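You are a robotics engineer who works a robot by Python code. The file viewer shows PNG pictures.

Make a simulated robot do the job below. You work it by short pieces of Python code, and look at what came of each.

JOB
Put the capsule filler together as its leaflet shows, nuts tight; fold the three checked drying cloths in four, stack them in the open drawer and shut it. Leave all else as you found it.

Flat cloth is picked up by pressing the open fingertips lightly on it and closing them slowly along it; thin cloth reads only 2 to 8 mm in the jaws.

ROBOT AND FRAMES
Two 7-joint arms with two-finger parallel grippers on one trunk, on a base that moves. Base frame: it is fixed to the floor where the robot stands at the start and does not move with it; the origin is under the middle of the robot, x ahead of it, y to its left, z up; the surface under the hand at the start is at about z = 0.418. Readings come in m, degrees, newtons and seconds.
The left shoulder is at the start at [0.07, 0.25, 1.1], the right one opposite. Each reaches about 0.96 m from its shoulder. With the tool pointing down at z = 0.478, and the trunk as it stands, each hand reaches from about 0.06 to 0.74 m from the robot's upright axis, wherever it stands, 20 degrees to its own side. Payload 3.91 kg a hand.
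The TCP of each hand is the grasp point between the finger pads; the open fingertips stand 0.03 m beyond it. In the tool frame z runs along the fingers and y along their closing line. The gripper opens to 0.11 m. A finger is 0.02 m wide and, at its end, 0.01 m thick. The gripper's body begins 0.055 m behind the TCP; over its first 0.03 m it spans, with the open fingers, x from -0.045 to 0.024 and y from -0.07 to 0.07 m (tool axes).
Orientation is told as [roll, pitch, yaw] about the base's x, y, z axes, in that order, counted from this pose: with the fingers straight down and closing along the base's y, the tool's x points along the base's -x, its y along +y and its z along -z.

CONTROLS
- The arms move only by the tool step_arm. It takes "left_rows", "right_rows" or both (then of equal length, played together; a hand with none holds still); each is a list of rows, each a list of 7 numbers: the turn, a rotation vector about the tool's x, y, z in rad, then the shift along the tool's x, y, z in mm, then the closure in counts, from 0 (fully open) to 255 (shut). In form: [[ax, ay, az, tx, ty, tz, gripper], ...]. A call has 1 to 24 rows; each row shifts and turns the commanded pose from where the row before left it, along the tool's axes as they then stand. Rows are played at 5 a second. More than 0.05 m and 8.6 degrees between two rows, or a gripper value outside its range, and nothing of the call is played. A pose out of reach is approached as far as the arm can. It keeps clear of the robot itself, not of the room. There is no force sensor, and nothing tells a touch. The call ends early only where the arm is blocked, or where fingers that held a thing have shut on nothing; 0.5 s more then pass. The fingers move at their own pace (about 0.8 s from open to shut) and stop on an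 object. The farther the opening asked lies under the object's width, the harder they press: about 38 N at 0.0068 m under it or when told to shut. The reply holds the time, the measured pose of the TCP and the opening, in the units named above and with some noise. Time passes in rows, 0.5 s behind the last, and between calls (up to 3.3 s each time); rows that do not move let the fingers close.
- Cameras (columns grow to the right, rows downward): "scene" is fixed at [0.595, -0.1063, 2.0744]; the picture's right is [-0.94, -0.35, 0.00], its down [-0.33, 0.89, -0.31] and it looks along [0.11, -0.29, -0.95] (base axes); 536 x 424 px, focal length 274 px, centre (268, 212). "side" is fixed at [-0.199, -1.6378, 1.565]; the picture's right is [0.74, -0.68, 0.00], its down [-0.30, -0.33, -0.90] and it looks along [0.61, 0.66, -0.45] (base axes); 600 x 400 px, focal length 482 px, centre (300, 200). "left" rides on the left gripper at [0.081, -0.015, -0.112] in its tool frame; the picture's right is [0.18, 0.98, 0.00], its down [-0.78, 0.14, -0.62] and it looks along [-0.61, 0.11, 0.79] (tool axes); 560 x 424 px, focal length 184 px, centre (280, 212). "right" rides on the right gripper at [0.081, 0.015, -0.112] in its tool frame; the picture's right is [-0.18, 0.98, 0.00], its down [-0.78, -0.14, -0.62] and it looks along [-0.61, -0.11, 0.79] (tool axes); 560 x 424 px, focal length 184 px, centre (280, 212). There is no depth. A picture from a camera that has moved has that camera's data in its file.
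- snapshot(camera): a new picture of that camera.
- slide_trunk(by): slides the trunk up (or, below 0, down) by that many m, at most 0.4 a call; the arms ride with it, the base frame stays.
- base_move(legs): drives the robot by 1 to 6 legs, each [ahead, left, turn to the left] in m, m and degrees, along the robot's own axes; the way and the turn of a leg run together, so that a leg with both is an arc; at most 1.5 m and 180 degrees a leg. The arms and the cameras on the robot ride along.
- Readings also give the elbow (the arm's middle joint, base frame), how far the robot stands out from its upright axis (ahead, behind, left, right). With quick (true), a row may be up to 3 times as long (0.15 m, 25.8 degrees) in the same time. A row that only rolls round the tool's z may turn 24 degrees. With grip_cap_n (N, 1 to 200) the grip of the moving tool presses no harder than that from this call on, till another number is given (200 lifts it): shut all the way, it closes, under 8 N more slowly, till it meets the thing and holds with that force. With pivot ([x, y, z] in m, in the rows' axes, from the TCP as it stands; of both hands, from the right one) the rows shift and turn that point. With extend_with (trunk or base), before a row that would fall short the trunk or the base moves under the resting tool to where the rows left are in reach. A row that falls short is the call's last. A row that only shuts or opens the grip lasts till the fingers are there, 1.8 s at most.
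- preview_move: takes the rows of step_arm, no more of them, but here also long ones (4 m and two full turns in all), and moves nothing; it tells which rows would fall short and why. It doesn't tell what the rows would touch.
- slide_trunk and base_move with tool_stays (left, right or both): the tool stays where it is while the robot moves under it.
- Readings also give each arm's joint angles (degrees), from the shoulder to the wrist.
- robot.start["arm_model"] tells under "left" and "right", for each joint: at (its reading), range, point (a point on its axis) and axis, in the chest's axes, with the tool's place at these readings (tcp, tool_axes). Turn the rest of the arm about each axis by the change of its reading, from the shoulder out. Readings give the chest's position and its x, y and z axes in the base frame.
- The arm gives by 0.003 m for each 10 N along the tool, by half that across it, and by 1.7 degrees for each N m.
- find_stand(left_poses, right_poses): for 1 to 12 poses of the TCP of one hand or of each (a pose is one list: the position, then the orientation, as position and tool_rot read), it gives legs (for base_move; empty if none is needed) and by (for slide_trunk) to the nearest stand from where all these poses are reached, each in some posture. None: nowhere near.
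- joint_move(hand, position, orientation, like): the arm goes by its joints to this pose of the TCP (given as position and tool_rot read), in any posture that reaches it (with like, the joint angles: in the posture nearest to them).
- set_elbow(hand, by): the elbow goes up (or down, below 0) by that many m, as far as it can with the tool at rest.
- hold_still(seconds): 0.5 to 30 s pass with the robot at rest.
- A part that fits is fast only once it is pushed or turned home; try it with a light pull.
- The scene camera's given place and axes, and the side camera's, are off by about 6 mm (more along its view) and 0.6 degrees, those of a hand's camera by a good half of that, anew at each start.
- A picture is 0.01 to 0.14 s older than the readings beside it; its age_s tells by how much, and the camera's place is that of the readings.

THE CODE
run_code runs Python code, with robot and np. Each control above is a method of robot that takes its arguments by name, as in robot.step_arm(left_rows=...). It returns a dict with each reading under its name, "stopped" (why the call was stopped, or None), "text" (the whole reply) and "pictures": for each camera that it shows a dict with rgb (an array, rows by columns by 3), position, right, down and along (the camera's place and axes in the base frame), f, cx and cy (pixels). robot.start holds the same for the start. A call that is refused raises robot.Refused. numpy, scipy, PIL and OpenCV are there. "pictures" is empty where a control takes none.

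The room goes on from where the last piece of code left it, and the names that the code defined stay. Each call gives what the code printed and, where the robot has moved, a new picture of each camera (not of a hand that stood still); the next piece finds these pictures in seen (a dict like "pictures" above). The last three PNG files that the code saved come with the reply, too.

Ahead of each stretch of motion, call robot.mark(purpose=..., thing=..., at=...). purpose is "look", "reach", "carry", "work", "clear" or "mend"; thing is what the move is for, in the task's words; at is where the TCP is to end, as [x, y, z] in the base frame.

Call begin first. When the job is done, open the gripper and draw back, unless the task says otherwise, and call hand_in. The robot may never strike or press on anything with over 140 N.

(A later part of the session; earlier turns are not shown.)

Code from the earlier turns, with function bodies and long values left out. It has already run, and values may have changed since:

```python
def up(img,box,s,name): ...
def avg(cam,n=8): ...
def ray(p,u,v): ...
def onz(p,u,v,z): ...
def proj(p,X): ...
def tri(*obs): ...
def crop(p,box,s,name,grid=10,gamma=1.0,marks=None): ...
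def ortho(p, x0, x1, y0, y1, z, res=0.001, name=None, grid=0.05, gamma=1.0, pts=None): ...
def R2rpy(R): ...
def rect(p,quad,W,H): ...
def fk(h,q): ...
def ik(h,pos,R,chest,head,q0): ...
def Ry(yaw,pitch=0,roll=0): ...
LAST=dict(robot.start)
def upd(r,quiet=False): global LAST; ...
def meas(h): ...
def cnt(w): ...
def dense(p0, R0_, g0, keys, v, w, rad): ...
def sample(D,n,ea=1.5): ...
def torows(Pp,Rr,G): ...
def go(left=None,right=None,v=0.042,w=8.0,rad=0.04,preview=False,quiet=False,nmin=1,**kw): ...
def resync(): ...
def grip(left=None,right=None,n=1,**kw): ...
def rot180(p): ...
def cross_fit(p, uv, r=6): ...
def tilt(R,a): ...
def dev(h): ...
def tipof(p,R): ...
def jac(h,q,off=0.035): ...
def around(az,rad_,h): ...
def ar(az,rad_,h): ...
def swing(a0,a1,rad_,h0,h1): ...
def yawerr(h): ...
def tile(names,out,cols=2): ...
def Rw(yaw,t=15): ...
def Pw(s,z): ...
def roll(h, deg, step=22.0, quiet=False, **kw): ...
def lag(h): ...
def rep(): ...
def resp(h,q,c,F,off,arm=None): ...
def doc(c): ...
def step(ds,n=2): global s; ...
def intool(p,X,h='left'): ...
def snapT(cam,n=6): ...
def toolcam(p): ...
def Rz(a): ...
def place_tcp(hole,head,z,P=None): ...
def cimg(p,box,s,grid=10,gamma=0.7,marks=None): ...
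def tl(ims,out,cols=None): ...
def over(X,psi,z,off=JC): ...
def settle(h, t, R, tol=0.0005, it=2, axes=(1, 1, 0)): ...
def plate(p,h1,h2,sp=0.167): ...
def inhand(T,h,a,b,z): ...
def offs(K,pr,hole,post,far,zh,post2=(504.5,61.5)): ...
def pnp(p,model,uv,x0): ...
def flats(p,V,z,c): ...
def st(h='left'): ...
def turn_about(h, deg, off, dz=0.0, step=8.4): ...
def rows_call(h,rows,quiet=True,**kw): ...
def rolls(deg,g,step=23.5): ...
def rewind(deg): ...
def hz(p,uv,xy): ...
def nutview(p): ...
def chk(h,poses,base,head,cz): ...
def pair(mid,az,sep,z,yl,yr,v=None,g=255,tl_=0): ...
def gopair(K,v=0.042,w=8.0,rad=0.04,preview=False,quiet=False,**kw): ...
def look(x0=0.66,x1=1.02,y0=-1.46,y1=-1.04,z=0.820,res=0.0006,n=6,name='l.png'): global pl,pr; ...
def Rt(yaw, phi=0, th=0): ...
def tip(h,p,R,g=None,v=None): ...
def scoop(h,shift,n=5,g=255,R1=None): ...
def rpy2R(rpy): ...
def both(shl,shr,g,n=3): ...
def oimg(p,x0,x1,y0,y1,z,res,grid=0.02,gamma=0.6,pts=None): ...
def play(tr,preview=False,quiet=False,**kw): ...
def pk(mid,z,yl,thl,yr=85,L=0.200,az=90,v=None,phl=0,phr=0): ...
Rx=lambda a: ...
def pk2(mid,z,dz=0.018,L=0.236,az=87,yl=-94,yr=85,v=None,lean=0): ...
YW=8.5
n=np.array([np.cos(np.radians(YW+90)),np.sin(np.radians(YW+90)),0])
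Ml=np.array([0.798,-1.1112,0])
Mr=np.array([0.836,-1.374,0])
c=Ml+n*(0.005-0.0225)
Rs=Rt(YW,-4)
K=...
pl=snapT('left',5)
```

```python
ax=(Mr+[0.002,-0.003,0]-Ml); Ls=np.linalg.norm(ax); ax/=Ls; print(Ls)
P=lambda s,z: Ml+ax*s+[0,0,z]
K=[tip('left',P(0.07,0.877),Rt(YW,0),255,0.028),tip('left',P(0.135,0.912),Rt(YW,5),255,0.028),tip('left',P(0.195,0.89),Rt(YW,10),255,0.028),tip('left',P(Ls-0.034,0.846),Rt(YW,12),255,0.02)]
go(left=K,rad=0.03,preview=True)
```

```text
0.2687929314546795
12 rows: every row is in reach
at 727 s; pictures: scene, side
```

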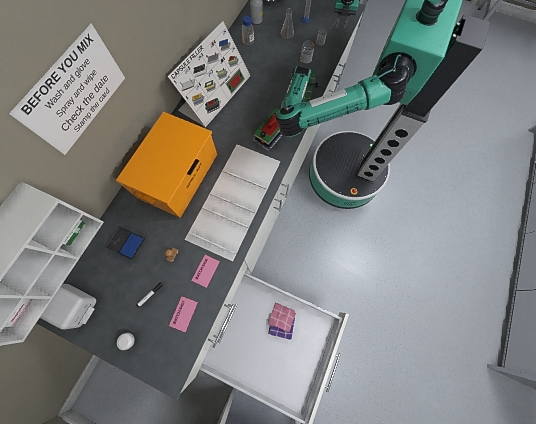

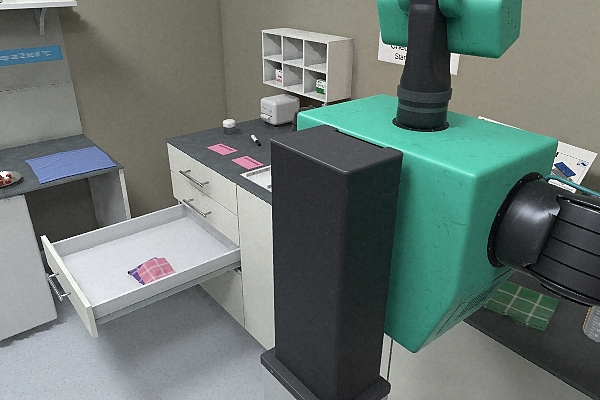

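```python
robot.mark(purpose='work',thing='green drying cloth',at=K[-1][0].round(3).tolist())
r=go(left=K,rad=0.03,quiet=True); st('left')
pl=snapT('left',5); pd=avg('side',6)
tl([cimg(pl,(190,70,420,240),4,grid=10,gamma=0.55),oimg(pl,0.72,0.92,-1.42,-1.20,0.82,0.0003,grid=0.02),cimg(pd,(480,265,580,345),5,gamma=0.7)],'a.png')
```

```text
t 730.2 pos [0.8349, -1.3514, 0.8772] rot [11.9, 0.0, 8.7] dev [ 0.9 -1.2 -1.1] lag [ 0.1   0.04 -0.2 ] w 0.0045 j7 98.1
at 730 s; pictures: scene, left, side
```

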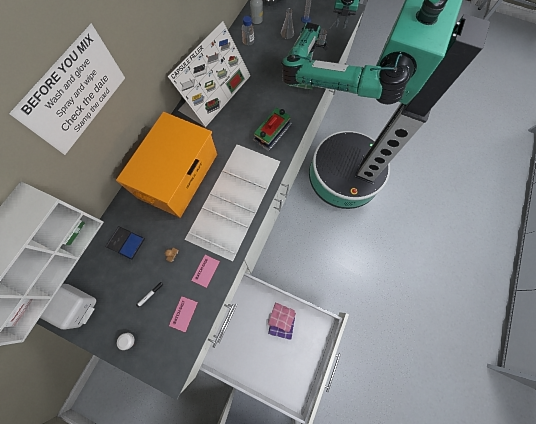

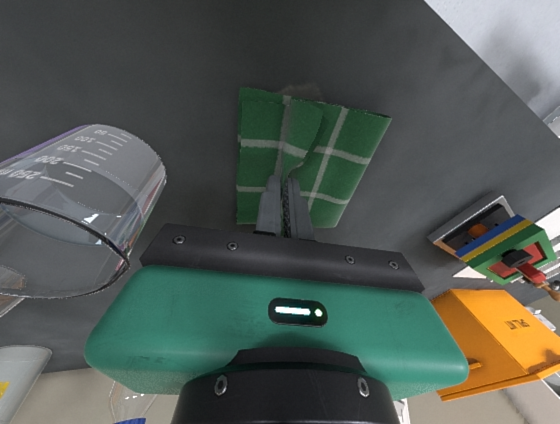

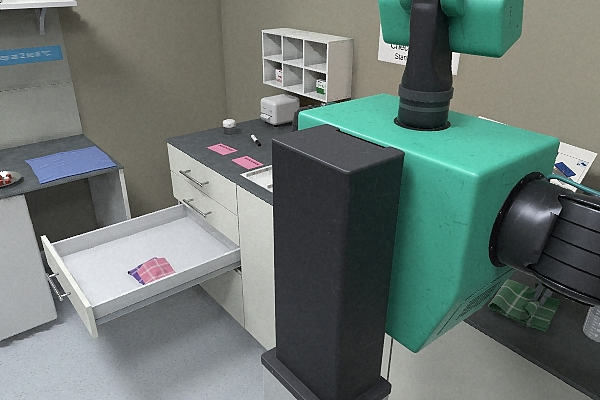

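```python
tl([cimg(pl,(220,70,400,240),4.5,grid=10,gamma=0.55),cimg(pd,(480,265,580,345),8,gamma=0.7)],'a.png')
oimg(pl,0.72,0.92,-1.42,-1.20,0.82,0.0003,grid=0.02).save('b.png')
```

```text
at 730 s; pictures: a.png, b.png
```

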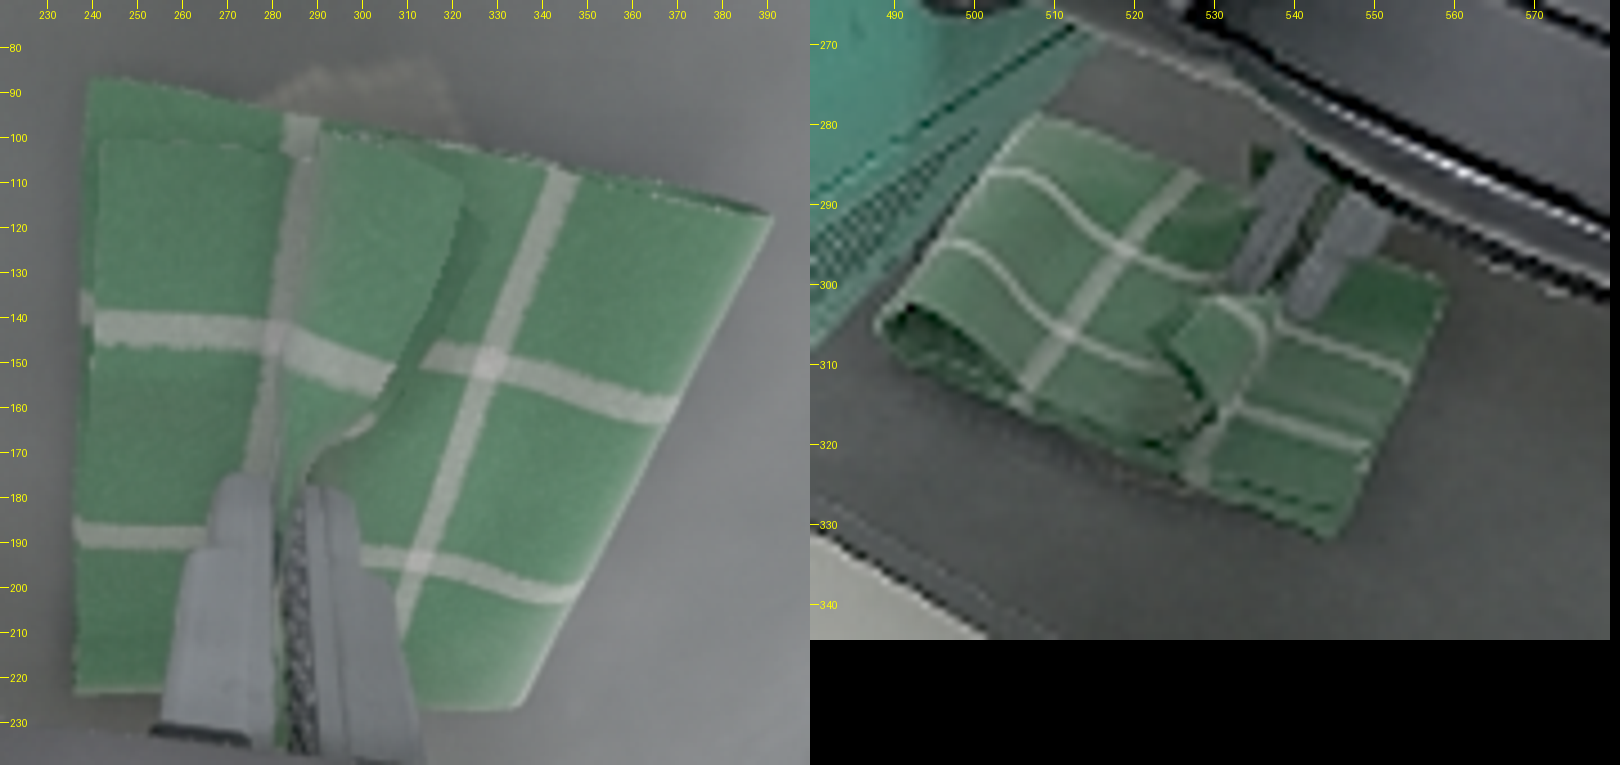

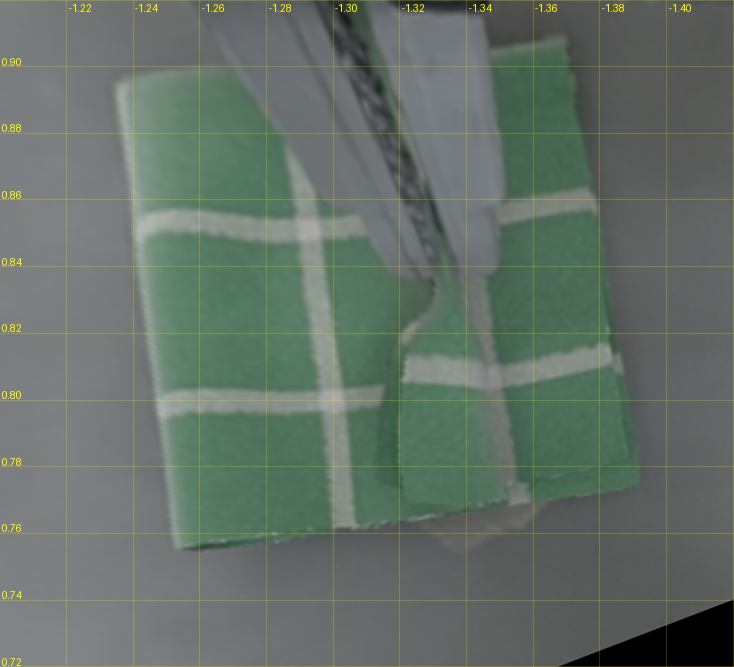

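```python
sx=np.array([-np.cos(np.radians(YW)),-np.sin(np.radians(YW)),0]); s0=Ls-0.034
robot.mark(purpose='clear',thing='green drying cloth',at=[0.80,-1.30,0.93])
K1=[tip('left',P(s0+0.010,0.840),Rt(YW,7),cnt(0.022),0.005)]
K2=[tip('left',P(s0+0.030,0.834)+sx*0.012,Rt(YW,0),cnt(0.024),0.012),tip('left',P(s0+0.034,0.833)+sx*0.055,Rt(YW,0),None,0.016),tip('left',P(s0+0.045,0.865)+sx*0.06,Rt(YW,0),None,0.025),tip('left',P(s0-0.05,0.90)+sx*0.01,Rt(YW,-3),cnt(0.05),0.035)]
go(left=K1+K2,rad=0.012,preview=True)
```

```text
13 rows: every row is in reach
at 730 s; pictures: scene, side
```

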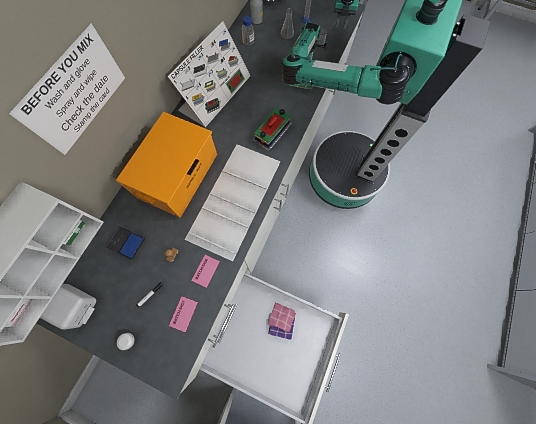

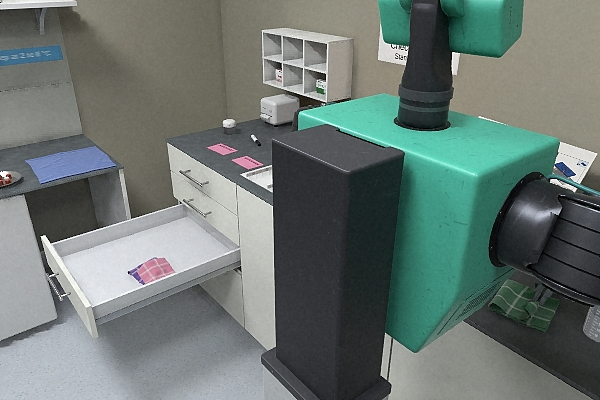

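```python
r=go(left=K1+K2,rad=0.012,quiet=True); st('left')
pl=snapT('left',6); pd=avg('side',6)
tl([oimg(pl,0.70,0.94,-1.44,-1.20,0.825,0.0003,grid=0.02),cimg(pd,(470,265,580,345),8,gamma=0.7)],'a.png')
```

```text
t 733.3 pos [0.8166, -1.2952, 0.9319] rot [-2.8, -0.2, 8.7] dev [ 1.2 -1.5 -1.1] lag [-0.2  -0.21 -0.19] w 0.0504 j7 101.8
at 733 s; pictures: scene, left, side, a.png
```

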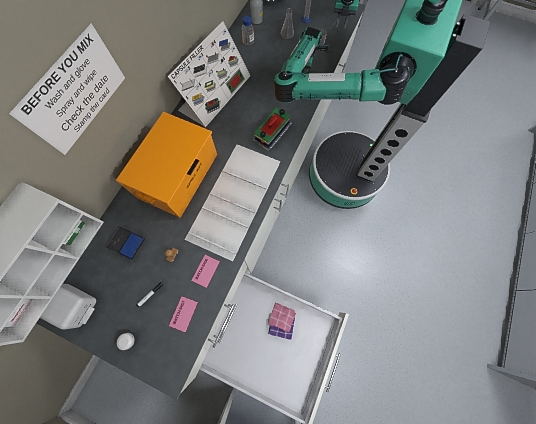

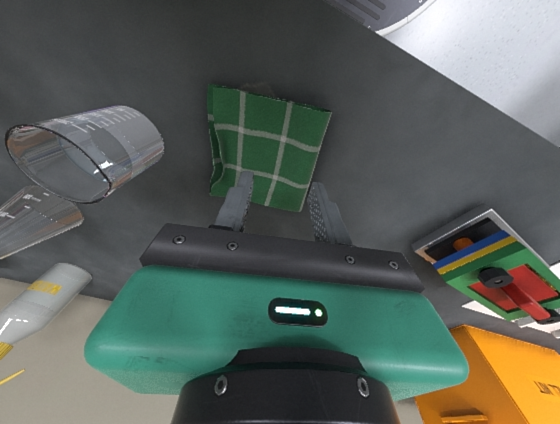

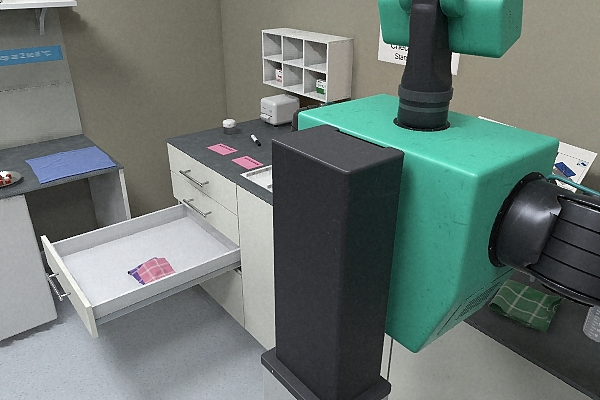

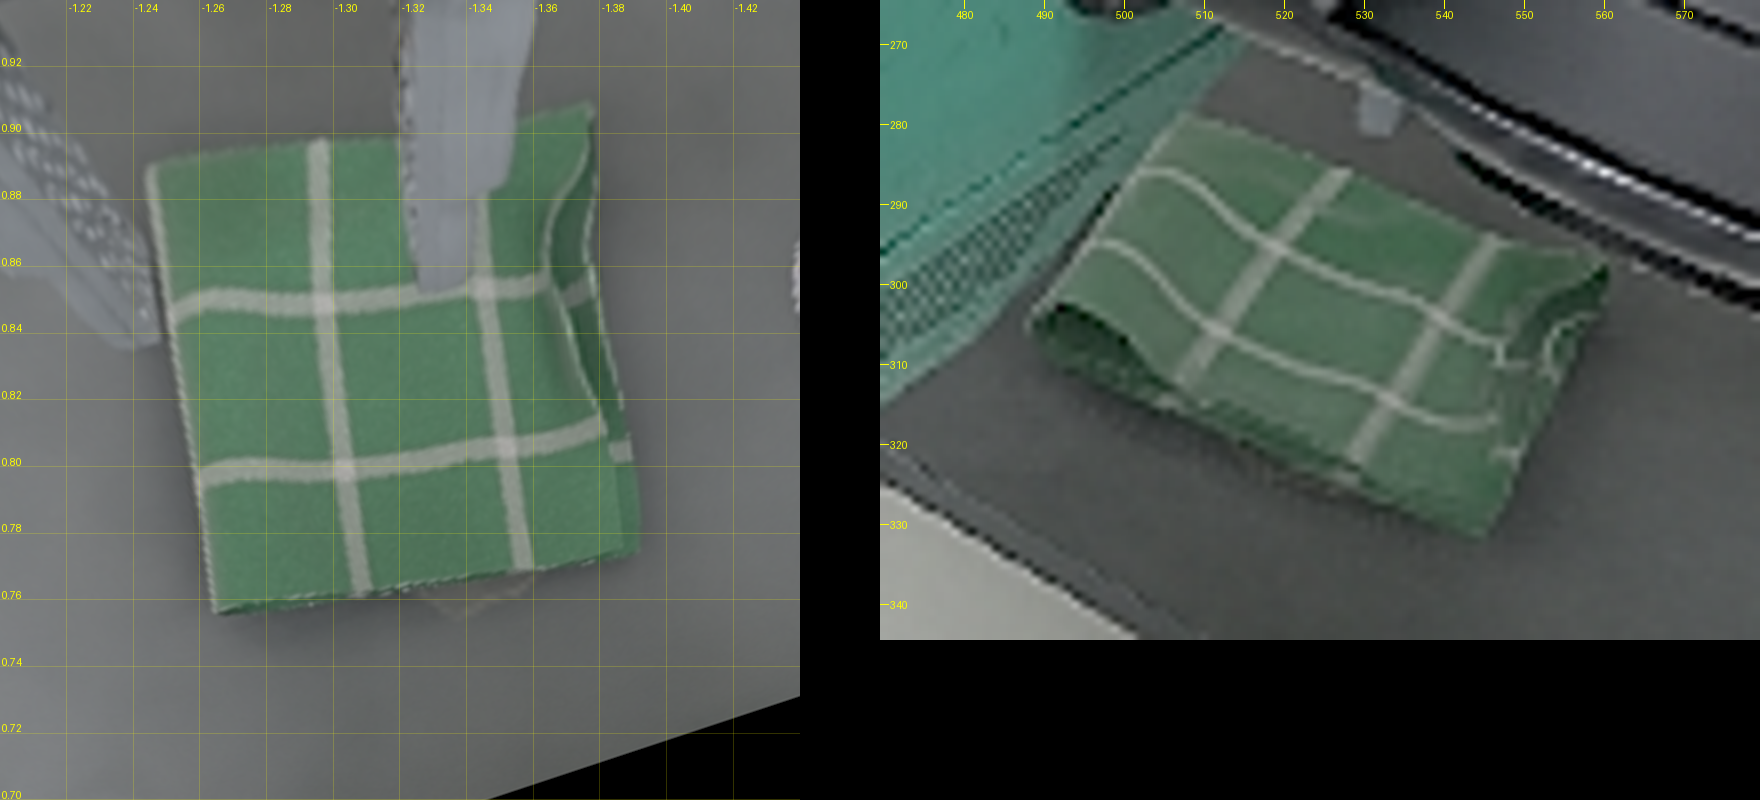

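```python
Ms=np.array([0.823,-1.254,0]); c=Ms+n*(0.006-0.025); Rs=Rt(YW,-6)
K=[tip('left',c+[0,0,0.86],Rs,cnt(0.05),0.025),tip('left',c+[0,0,0.8178],Rs,None,0.014)]
robot.mark(purpose='reach',thing='green drying cloth',at=K[-1][0].round(3).tolist())
r=go(left=K,rad=0.015,quiet=True); st('left')
pl=snapT('left',4); cimg(pl,(180,80,370,240),5.5,grid=10,gamma=0.55).save('a.png')
```

```text
t 735.1 pos [0.8261, -1.2704, 0.8525] rot [-6.0, -0.3, 8.8] dev [ 0.8 -1.   1.9] lag [-0.   -0.33 -0.27] w 0.0504 j7 97.8
at 735 s; pictures: scene, left, side, a.png
```

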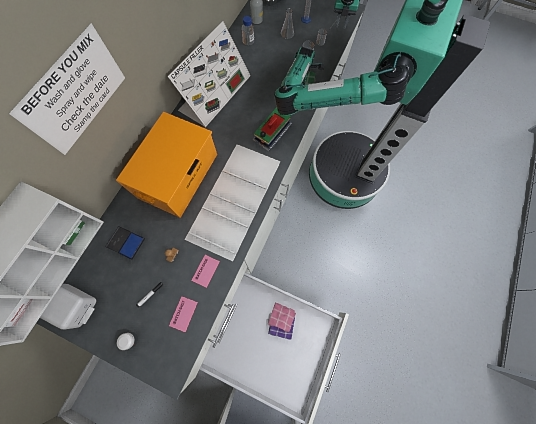

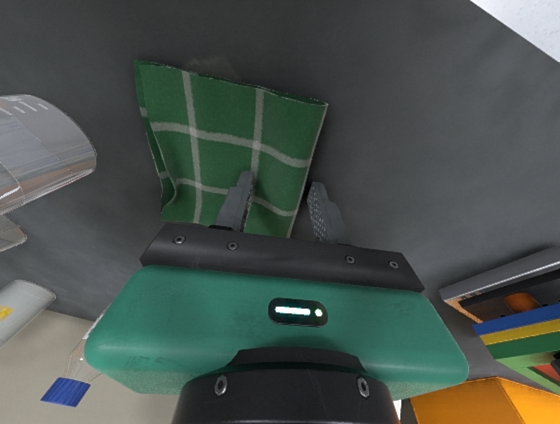

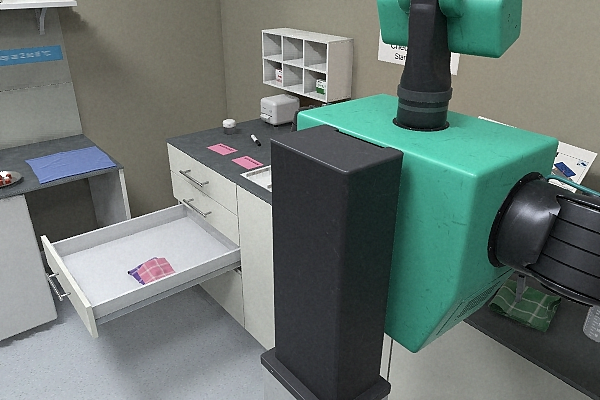

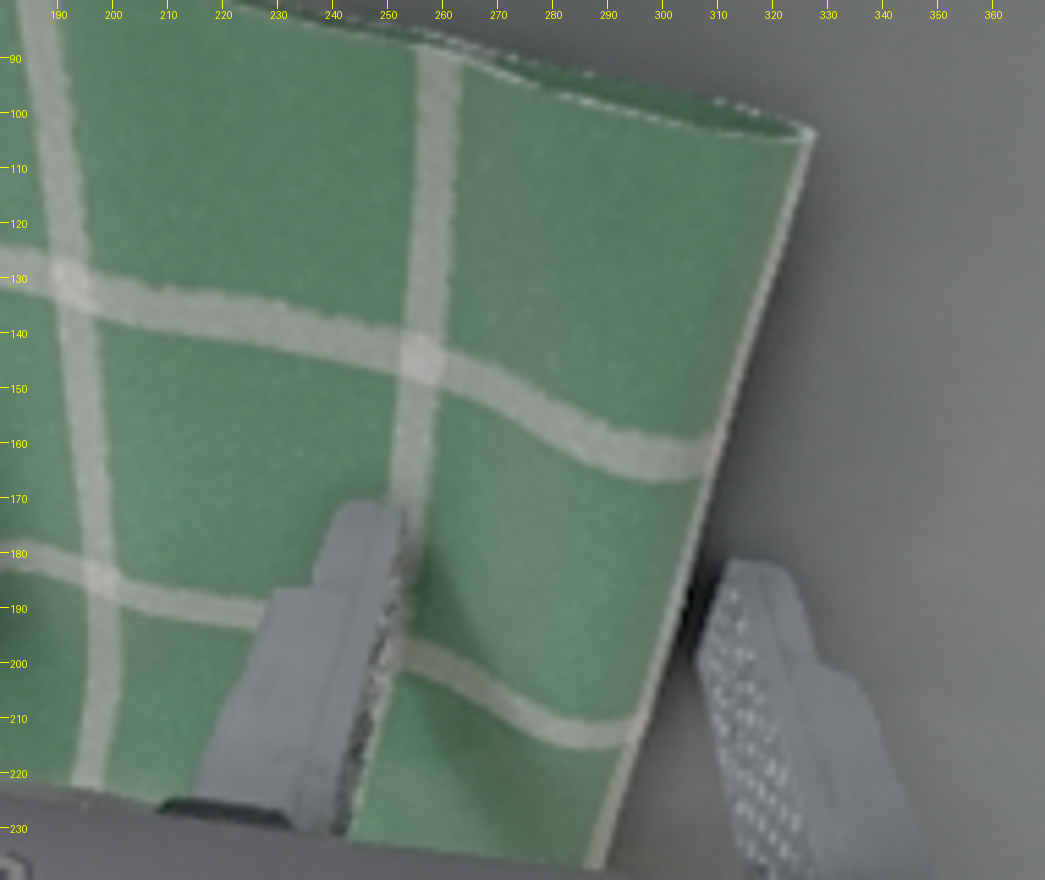

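```python
r=scoop('left',-n*0.02); st('left')
pl=snapT('left',4); pd=avg('side',4)
tl([cimg(pl,(160,60,370,240),4.5,grid=10,gamma=0.55),cimg(pd,(470,265,580,345),8,gamma=0.7)],'a.png')
```

```text
t 736.4 pos [0.8297, -1.291, 0.8516] rot [-6.1, -0.2, 8.7] dev [ 1.4 -1.8  1. ] lag [ 0.1  -0.22 -0.18] w 0.0036 j7 97.9
at 736 s; pictures: scene, left, side, a.png
```

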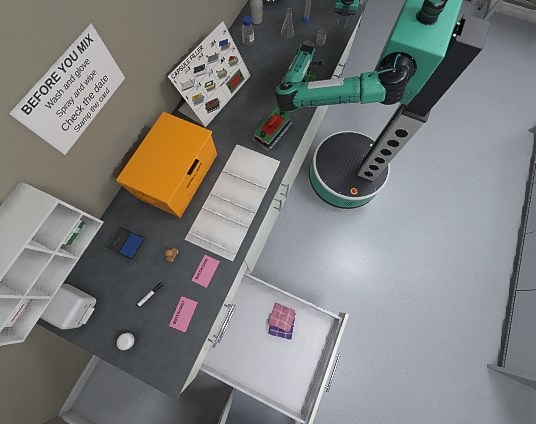

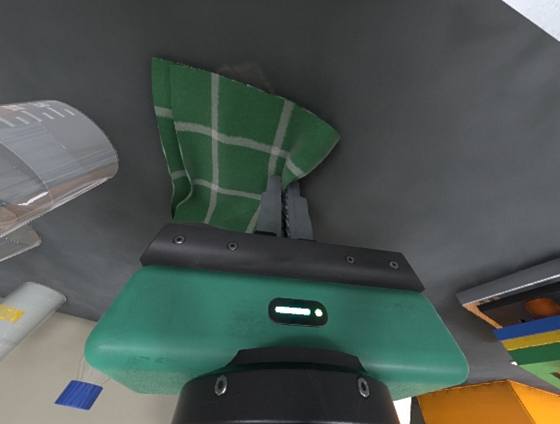

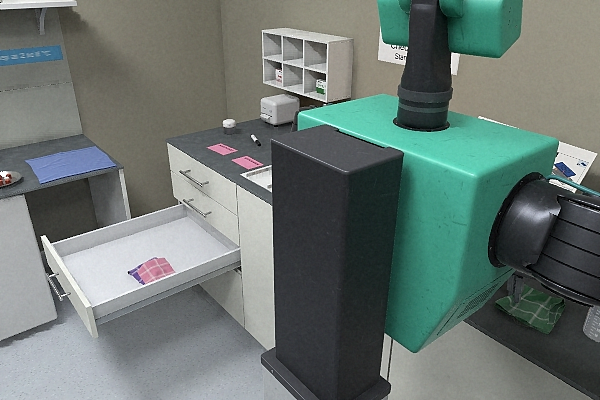

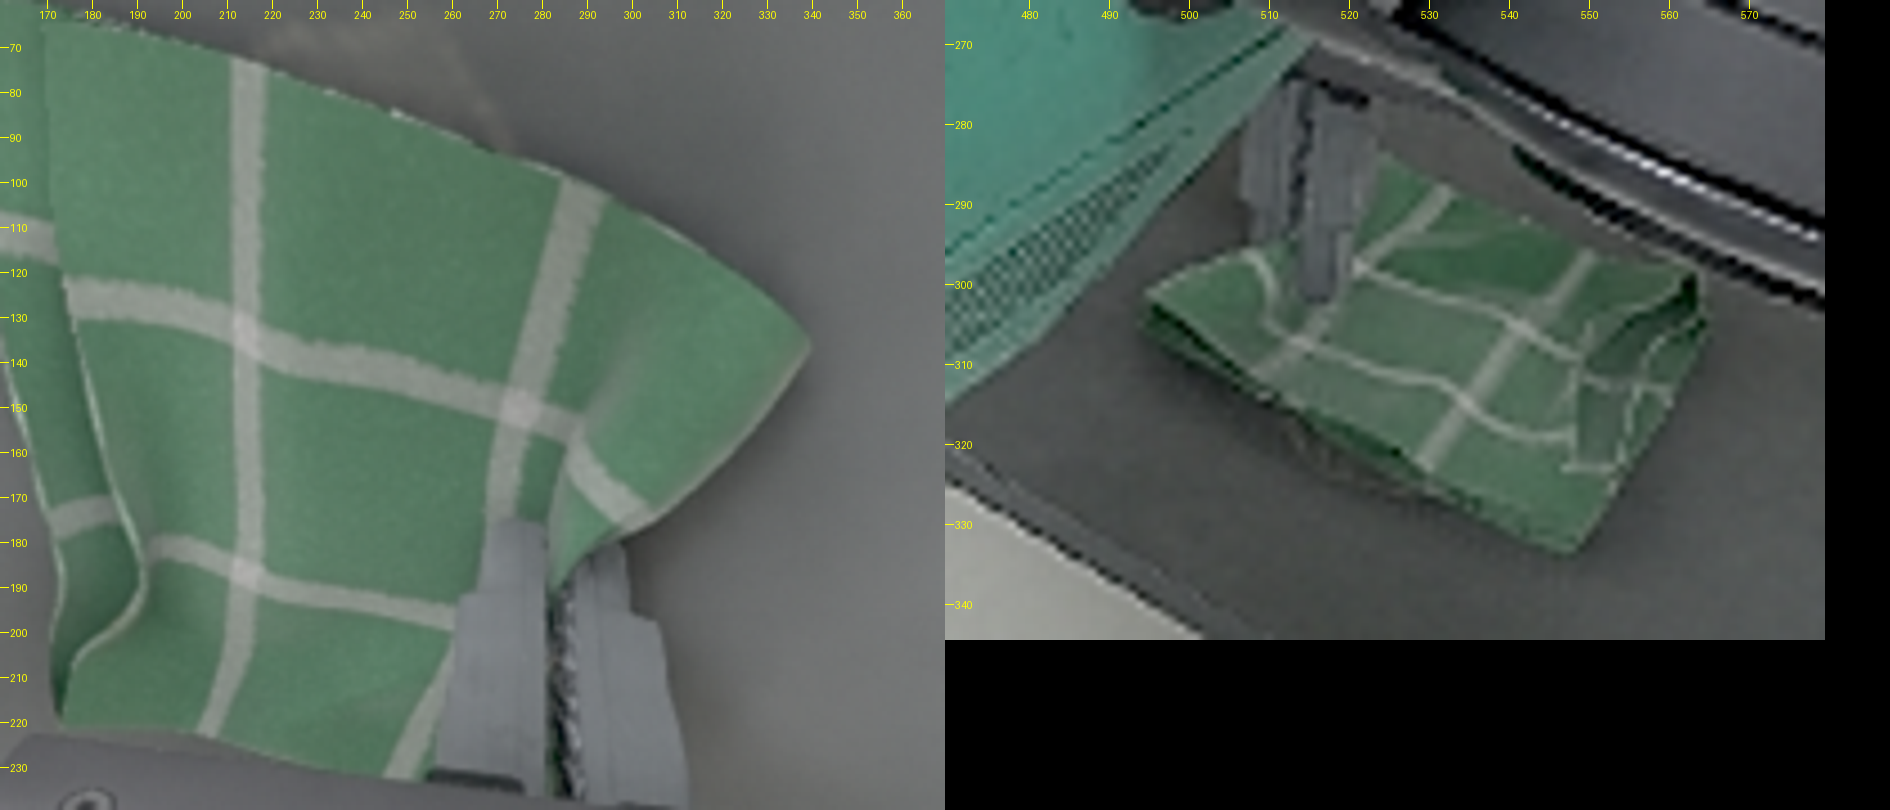

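```python
ps=avg('scene',8)
tl([oimg(ps,0.33,0.63,-0.20,0.12,0.44,0.0004,grid=0.02),oimg(pd,0.33,0.63,-0.20,0.12,0.44,0.0004,grid=0.02)],'a.png')
K=[((0.83,-1.29,0.94),Rt(YW,-8),255,0.03),((0.83,-1.20,1.06),Rt(5,-10),255,0.04),((0.82,-1.02,1.09),Rt(2,-12),255,None),((0.72,-0.75,1.04),Rt(0,-15),255,None),((0.57,-0.66,0.92),Rt(-2,-18),255,None),((0.475,-0.71,0.70),Rt(-3,-20),255,None)]
go(left=K,v=0.046,rad=0.07,preview=True)
```

```text
28 rows: every row is in reach
at 736 s; pictures: scene, side, a.png
```

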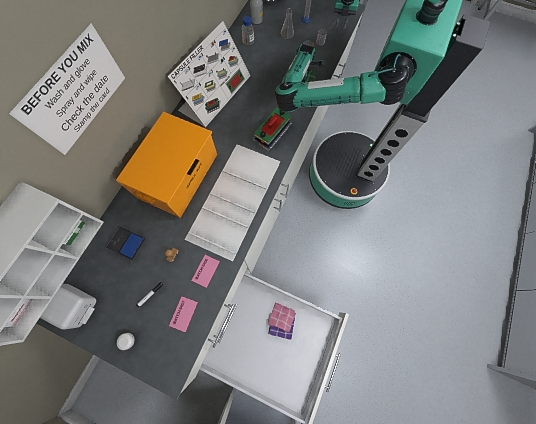

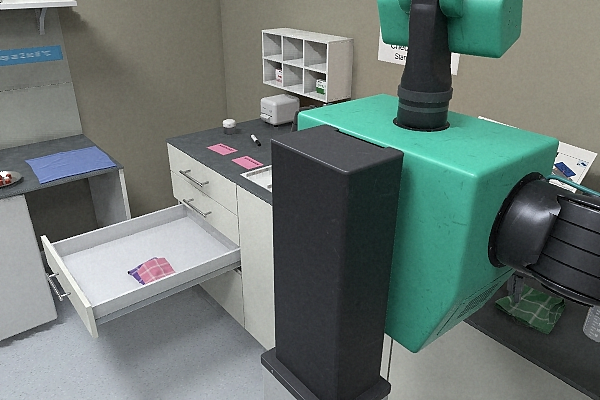

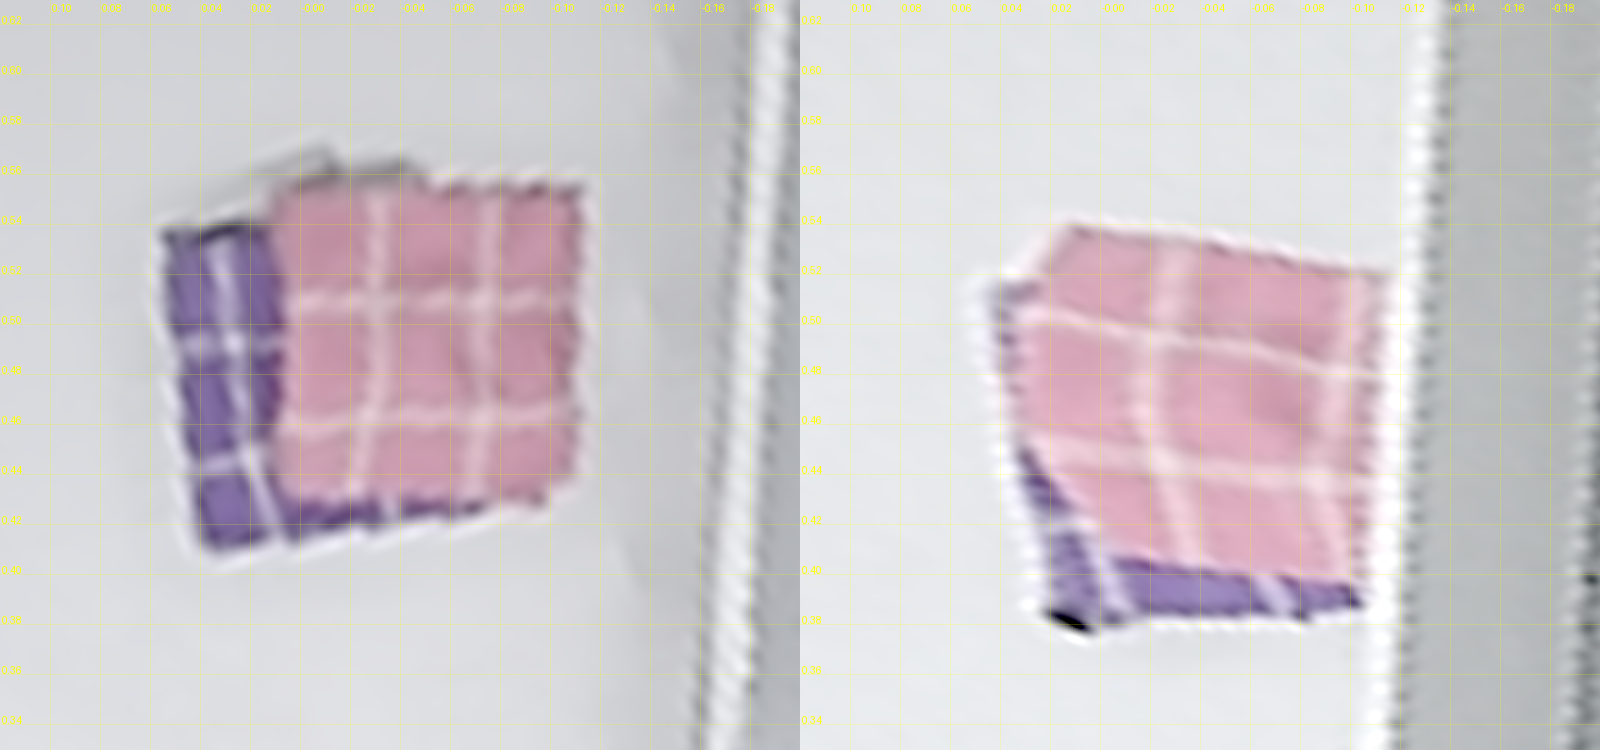

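```python
robot.mark(purpose='carry',thing='green drying cloth',at=[0.47,-0.03,0.50])
K[-1]=((0.452,-0.72,0.70),Rt(-1,-20),255,None)
r=go(left=K[:2],v=0.04,rad=0.05,quiet=True); st('left')
pl=snapT('left',2); pd=avg('side',2); pr=snapT('right',2)
cimg(pl,(200,90,370,240),5.5,grid=10,gamma=0.55).save('a.png')
```

```text
t 738.5 pos [0.8304, -1.2018, 1.06] rot [-9.9, -0.3, 5.2] dev [ 0.4 -1.8  0. ] lag [-0.1  -0.33 -0.15] w 0.0033 j7 90.1
at 739 s; pictures: scene, left, side, a.png
```

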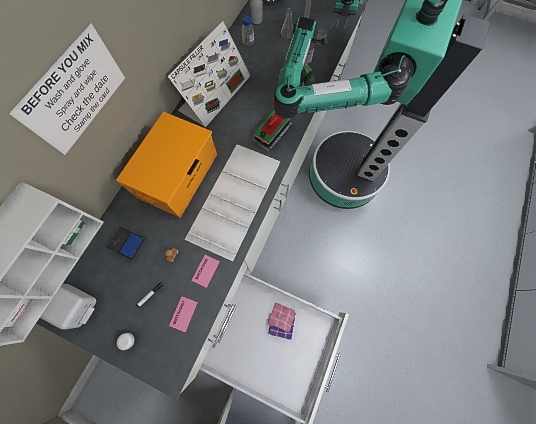

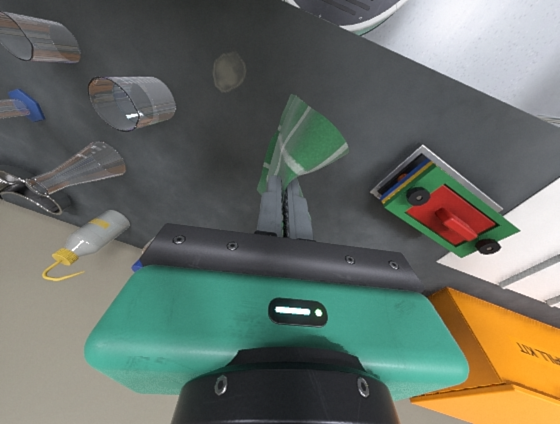

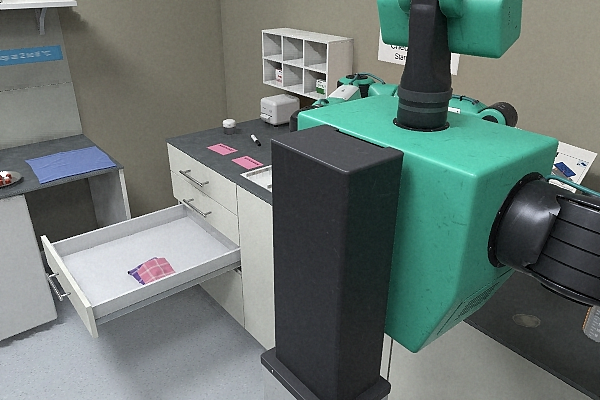

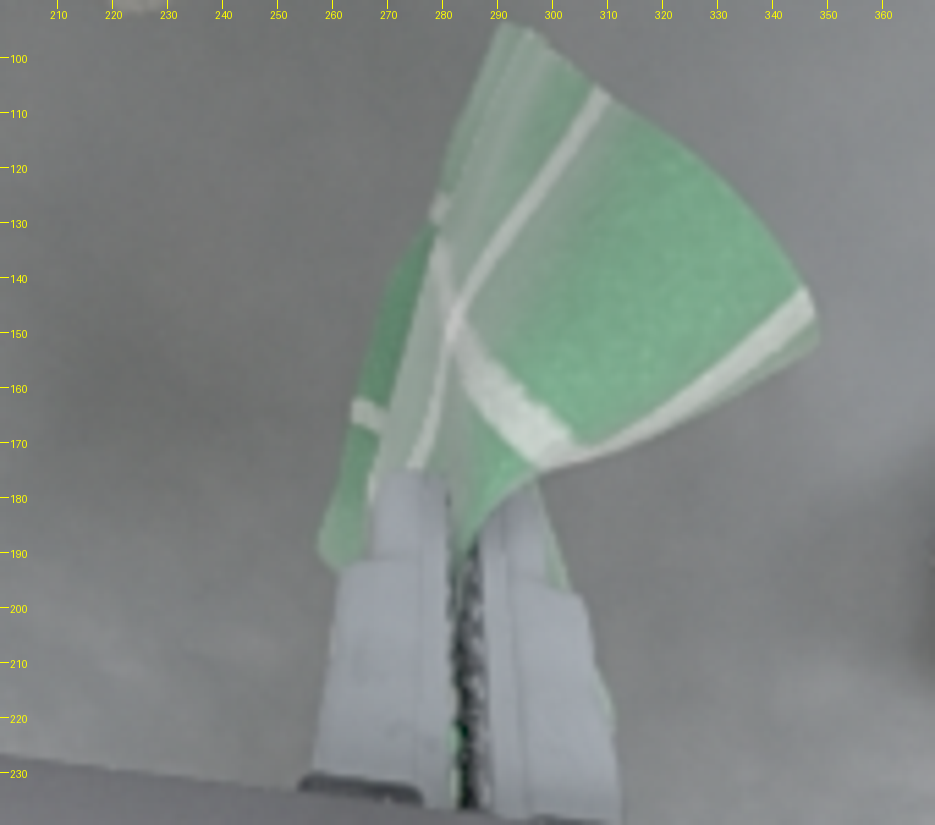

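```python
r=go(left=K[2:],v=0.046,rad=0.07,quiet=True); st('left'); print(LAST['left_joint angles'],LAST['left_elbow'],LAST['right_elbow'],LAST['right_position'])
print({k:LAST[k] for k in LAST if 'base' in k or 'stands' in k or 'robot' in k})
```

```text
t 746.2 pos [0.4536, -0.7219, 0.6976] rot [-20.0, -0.2, -0.9] dev [ 1.6 -1.9 -2.4] lag [-0.   -0.22 -0.03] w 0.0033 j7 -72.9
[60.3, 93.4, -147.2, 102.6, 163.7, -9.4, -72.9] [0.433, -0.6071, 1.2428] [0.537, -1.8741, 1.1861] [0.7198, -1.5539, 1.0404]
{'robot x, y, heading': [0.3385, -1.2492, -3.9], 'stands out': [0.46, 0.29, 0.71, 0.68]}
at 746 s; pictures: scene, left, side
```

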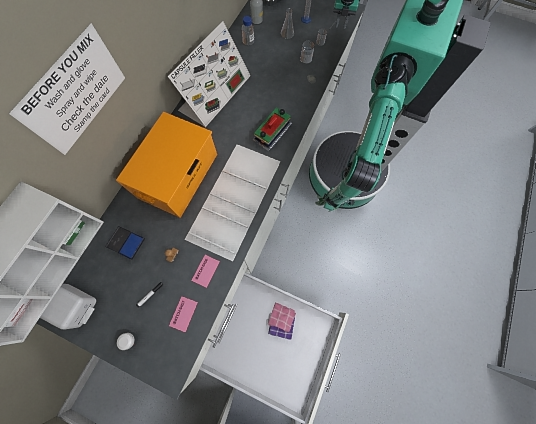

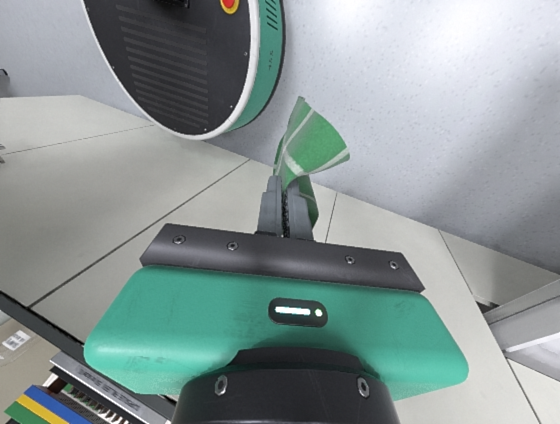

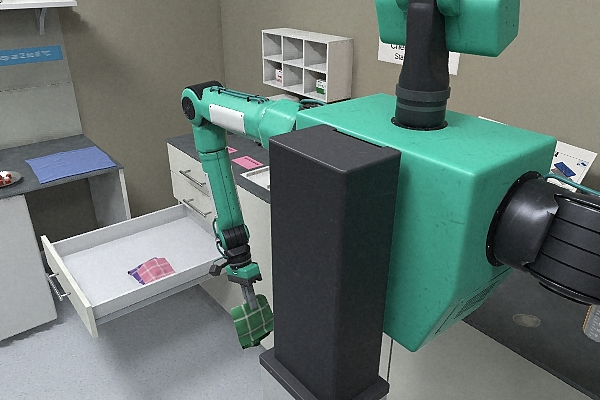

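```python
r=upd(robot.base_move(legs=[[-0.025,0.631,0]])); resync()
print(LAST['robot x, y, heading'],LAST['chest position'])
pl=snapT('left',6); pd=avg('side',6); ps=avg('scene',6)
tl([oimg(pl,0.33,0.63,-0.20,0.12,0.44,0.0004,grid=0.02),cimg(pd,(100,160,220,310),5.2,gamma=0.8)],'a.png')
```

```text
t 750.6 stopped None
  left [0.4714, -0.0918, 0.6972] [-20.0, -0.3, -1.0] 0.0033 [60.3, 93.4, -147.2, 102.6, 163.7, -9.4, -73.0]
  right [0.7367, -0.9237, 1.0408] [0.1, 0.2, 99.5] 0.0297 [66.1, 65.9, -67.1, 135.6, -96.1, 97.5, 144.0]
[0.3596, -0.6209, -3.8] [0.3594, -0.6207, 1.2513]
at 752 s; pictures: scene, right, left, side, a.png
```

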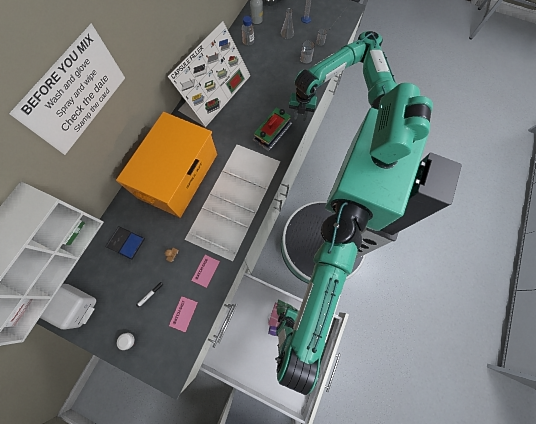

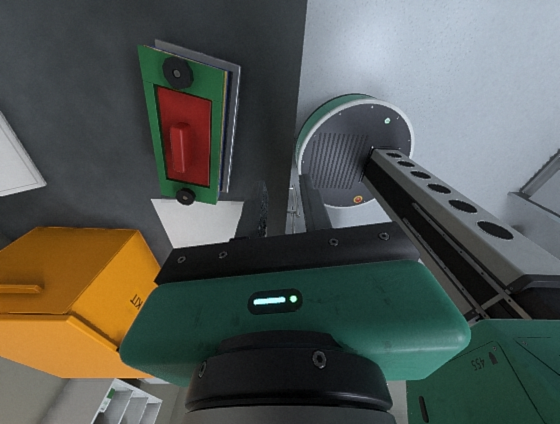

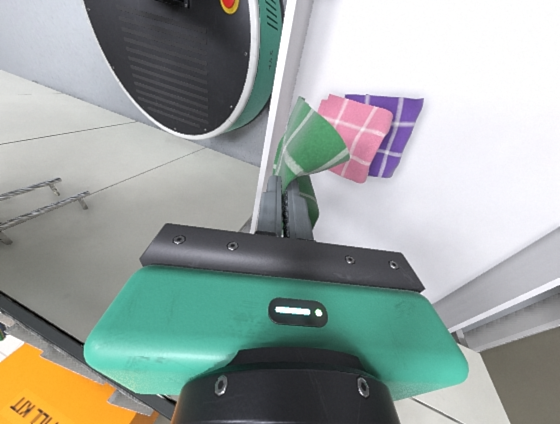

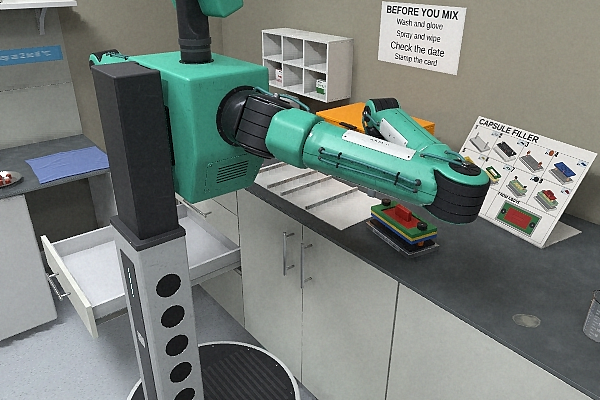

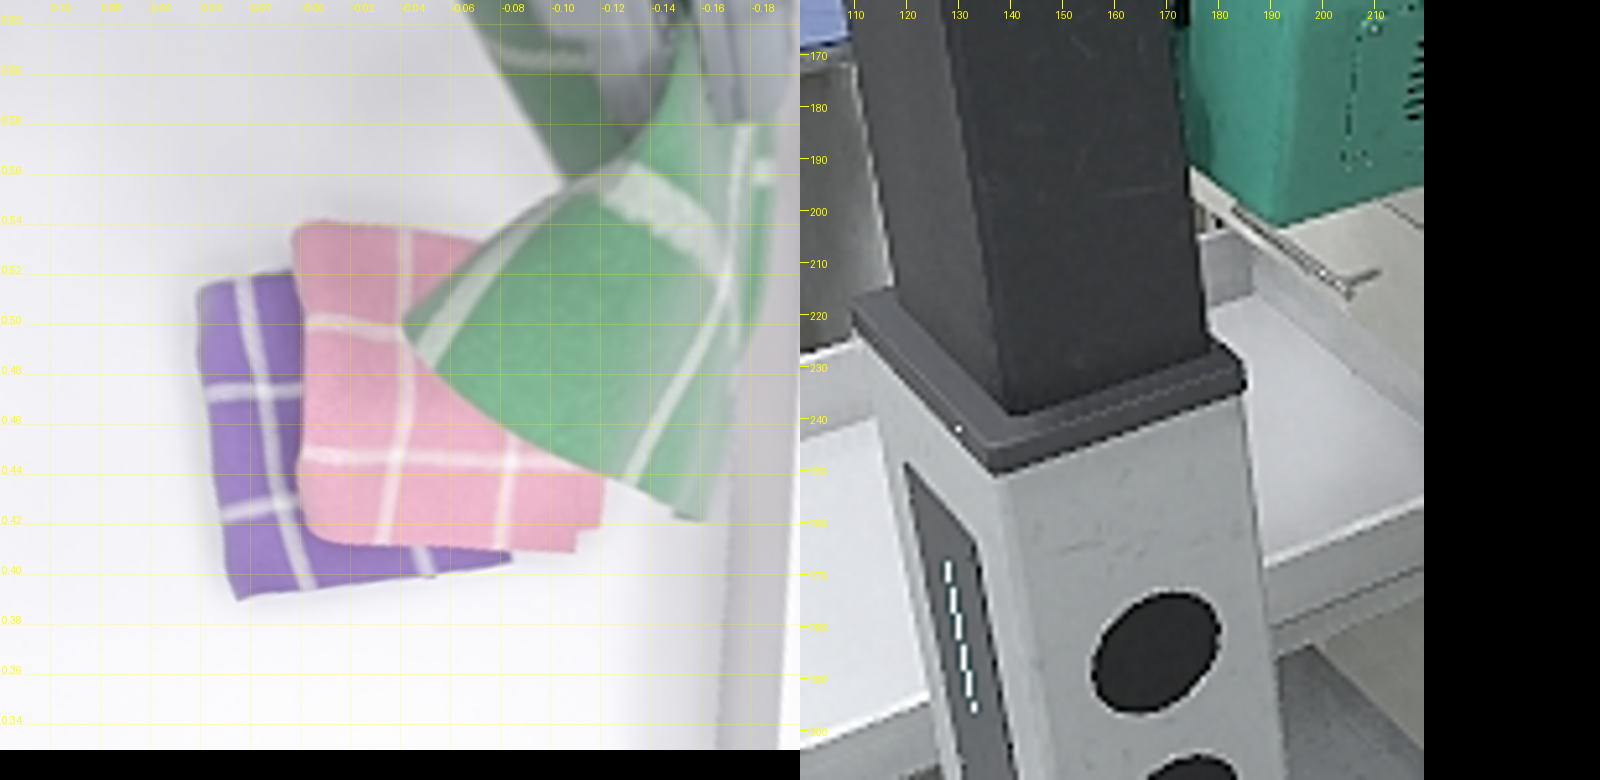

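```python
X=0.469
K=[tip('left',(X,-0.100,0.56),Rt(1,-24),255,0.035),tip('left',(X,-0.074,0.522),Rt(1,-24),255,0.018),tip('left',(X,-0.036,0.490),Rt(1,-19),255,0.018),tip('left',(X,-0.008,0.467),Rt(1,-12),255,0.014)]
go(left=K,rad=0.02,preview=True)
```

```text
13 rows: left hand would fall short: row 1, 2, 3, 4, 5, 6, 7, 8 (row 1: joint 3, 5 at its end (1 is at the shoulder); short by 0.009 m and 1.0 degrees; another posture of the arm reaches the last pose; with extend_with the robot looks for a place from which the rows are in reach)
at 752 s; pictures: scene, side
```

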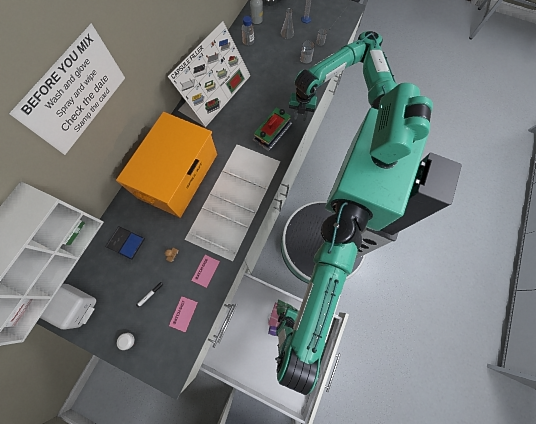

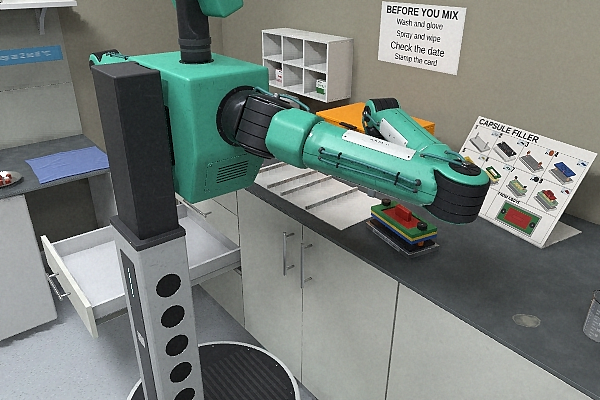

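```python
print([ (j['range']) for j in robot.start['arm_model']['left']['joints']] if 'joints' in robot.start['arm_model']['left'] else robot.start['arm_model']['left'].keys())
def layK(th=(0,0,0,0),ph=(-24,-24,-19,-12),X=0.469):
    return [tip('left',(X,-0.100,0.56),Rt(1,ph[0],th[0]),255,0.035),tip('left',(X,-0.074,0.522),Rt(1,ph[1],th[1]),255,0.018),tip('left',(X,-0.036,0.490),Rt(1,ph[2],th[2]),255,0.018),tip('left',(X,-0.008,0.467),Rt(1,ph[3],th[3]),255,0.014)]
for th,ph in [((0,0,0,0),(-20,-20,-17,-12)),((0,0,0,0),(-15,-15,-13,-10)),((4,4,2,0),(-22,-22,-18,-12)),((-4,-4,-2,0),(-22,-22,-18,-12)),((-7,-5,-2,0),(-20,-20,-17,-12))]:
    print(th,ph); go(left=layK(th,ph),rad=0.02,preview=True)
```

```text
dict_keys(['at', 'range', 'point', 'axis', 'slides', 'tcp', 'tool_axes'])
(0, 0, 0, 0) (-20, -20, -17, -12)
13 rows: left hand would fall short: row 1, 2, 3, 4, 5, 6, 7, 8 (row 1: joint 3, 5 at its end (1 is at the shoulder); short by 0.009 m and 0.0 degrees; another posture of the arm reaches the last pose; with extend_with the robot looks for a place from which the rows are in reach)
(0, 0, 0, 0) (-15, -15, -13, -10)
13 rows: left hand would fall short: row 1, 2, 3, 4, 5, 6, 7, 8, 9, 10 (row 1: joint 3, 5 at its end (1 is at the shoulder); short by 0.009 m and 0.0 degrees; another posture of the arm reaches the last pose; with extend_with the robot looks for a place from which the rows are in reach)
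(4, 4, 2, 0) (-22, -22, -18, -12)
13 rows: left hand would fall short: row 1, 2, 3, 4, 5, 6, 7, 8, 9, 10 (row 1: joint 3, 5 at its end (1 is at the shoulder); short by 0.009 m and 0.0 degrees; another posture of the arm reaches the last pose; with extend_with the robot looks for a place from which the rows are in reach)
(-4, -4, -2, 0) (-22, -22, -18, -12)
13 rows: left hand would fall short: row 1, 2, 3, 4, 5, 6, 7, 8 (row 1: joint 3, 5 at its end (1 is at the shoulder); short by 0.01 m and 1.0 degrees; another posture of the arm reaches the last pose; with extend_with the robot looks for a place from which the rows are in reach)
(-7, -5, -2, 0) (-20, -20, -17, -12)
13 rows: left hand would fall short: row 1, 2, 3, 4, 5, 6, 7 (row 1: joint 3, 5 at its end (1 is at the shoulder); short by 0.01 m and 1.0 degrees; another posture of the arm reaches the last pose; with extend_with the robot looks for a place from which the rows are in reach)
at 752 s; pictures: scene, side
```

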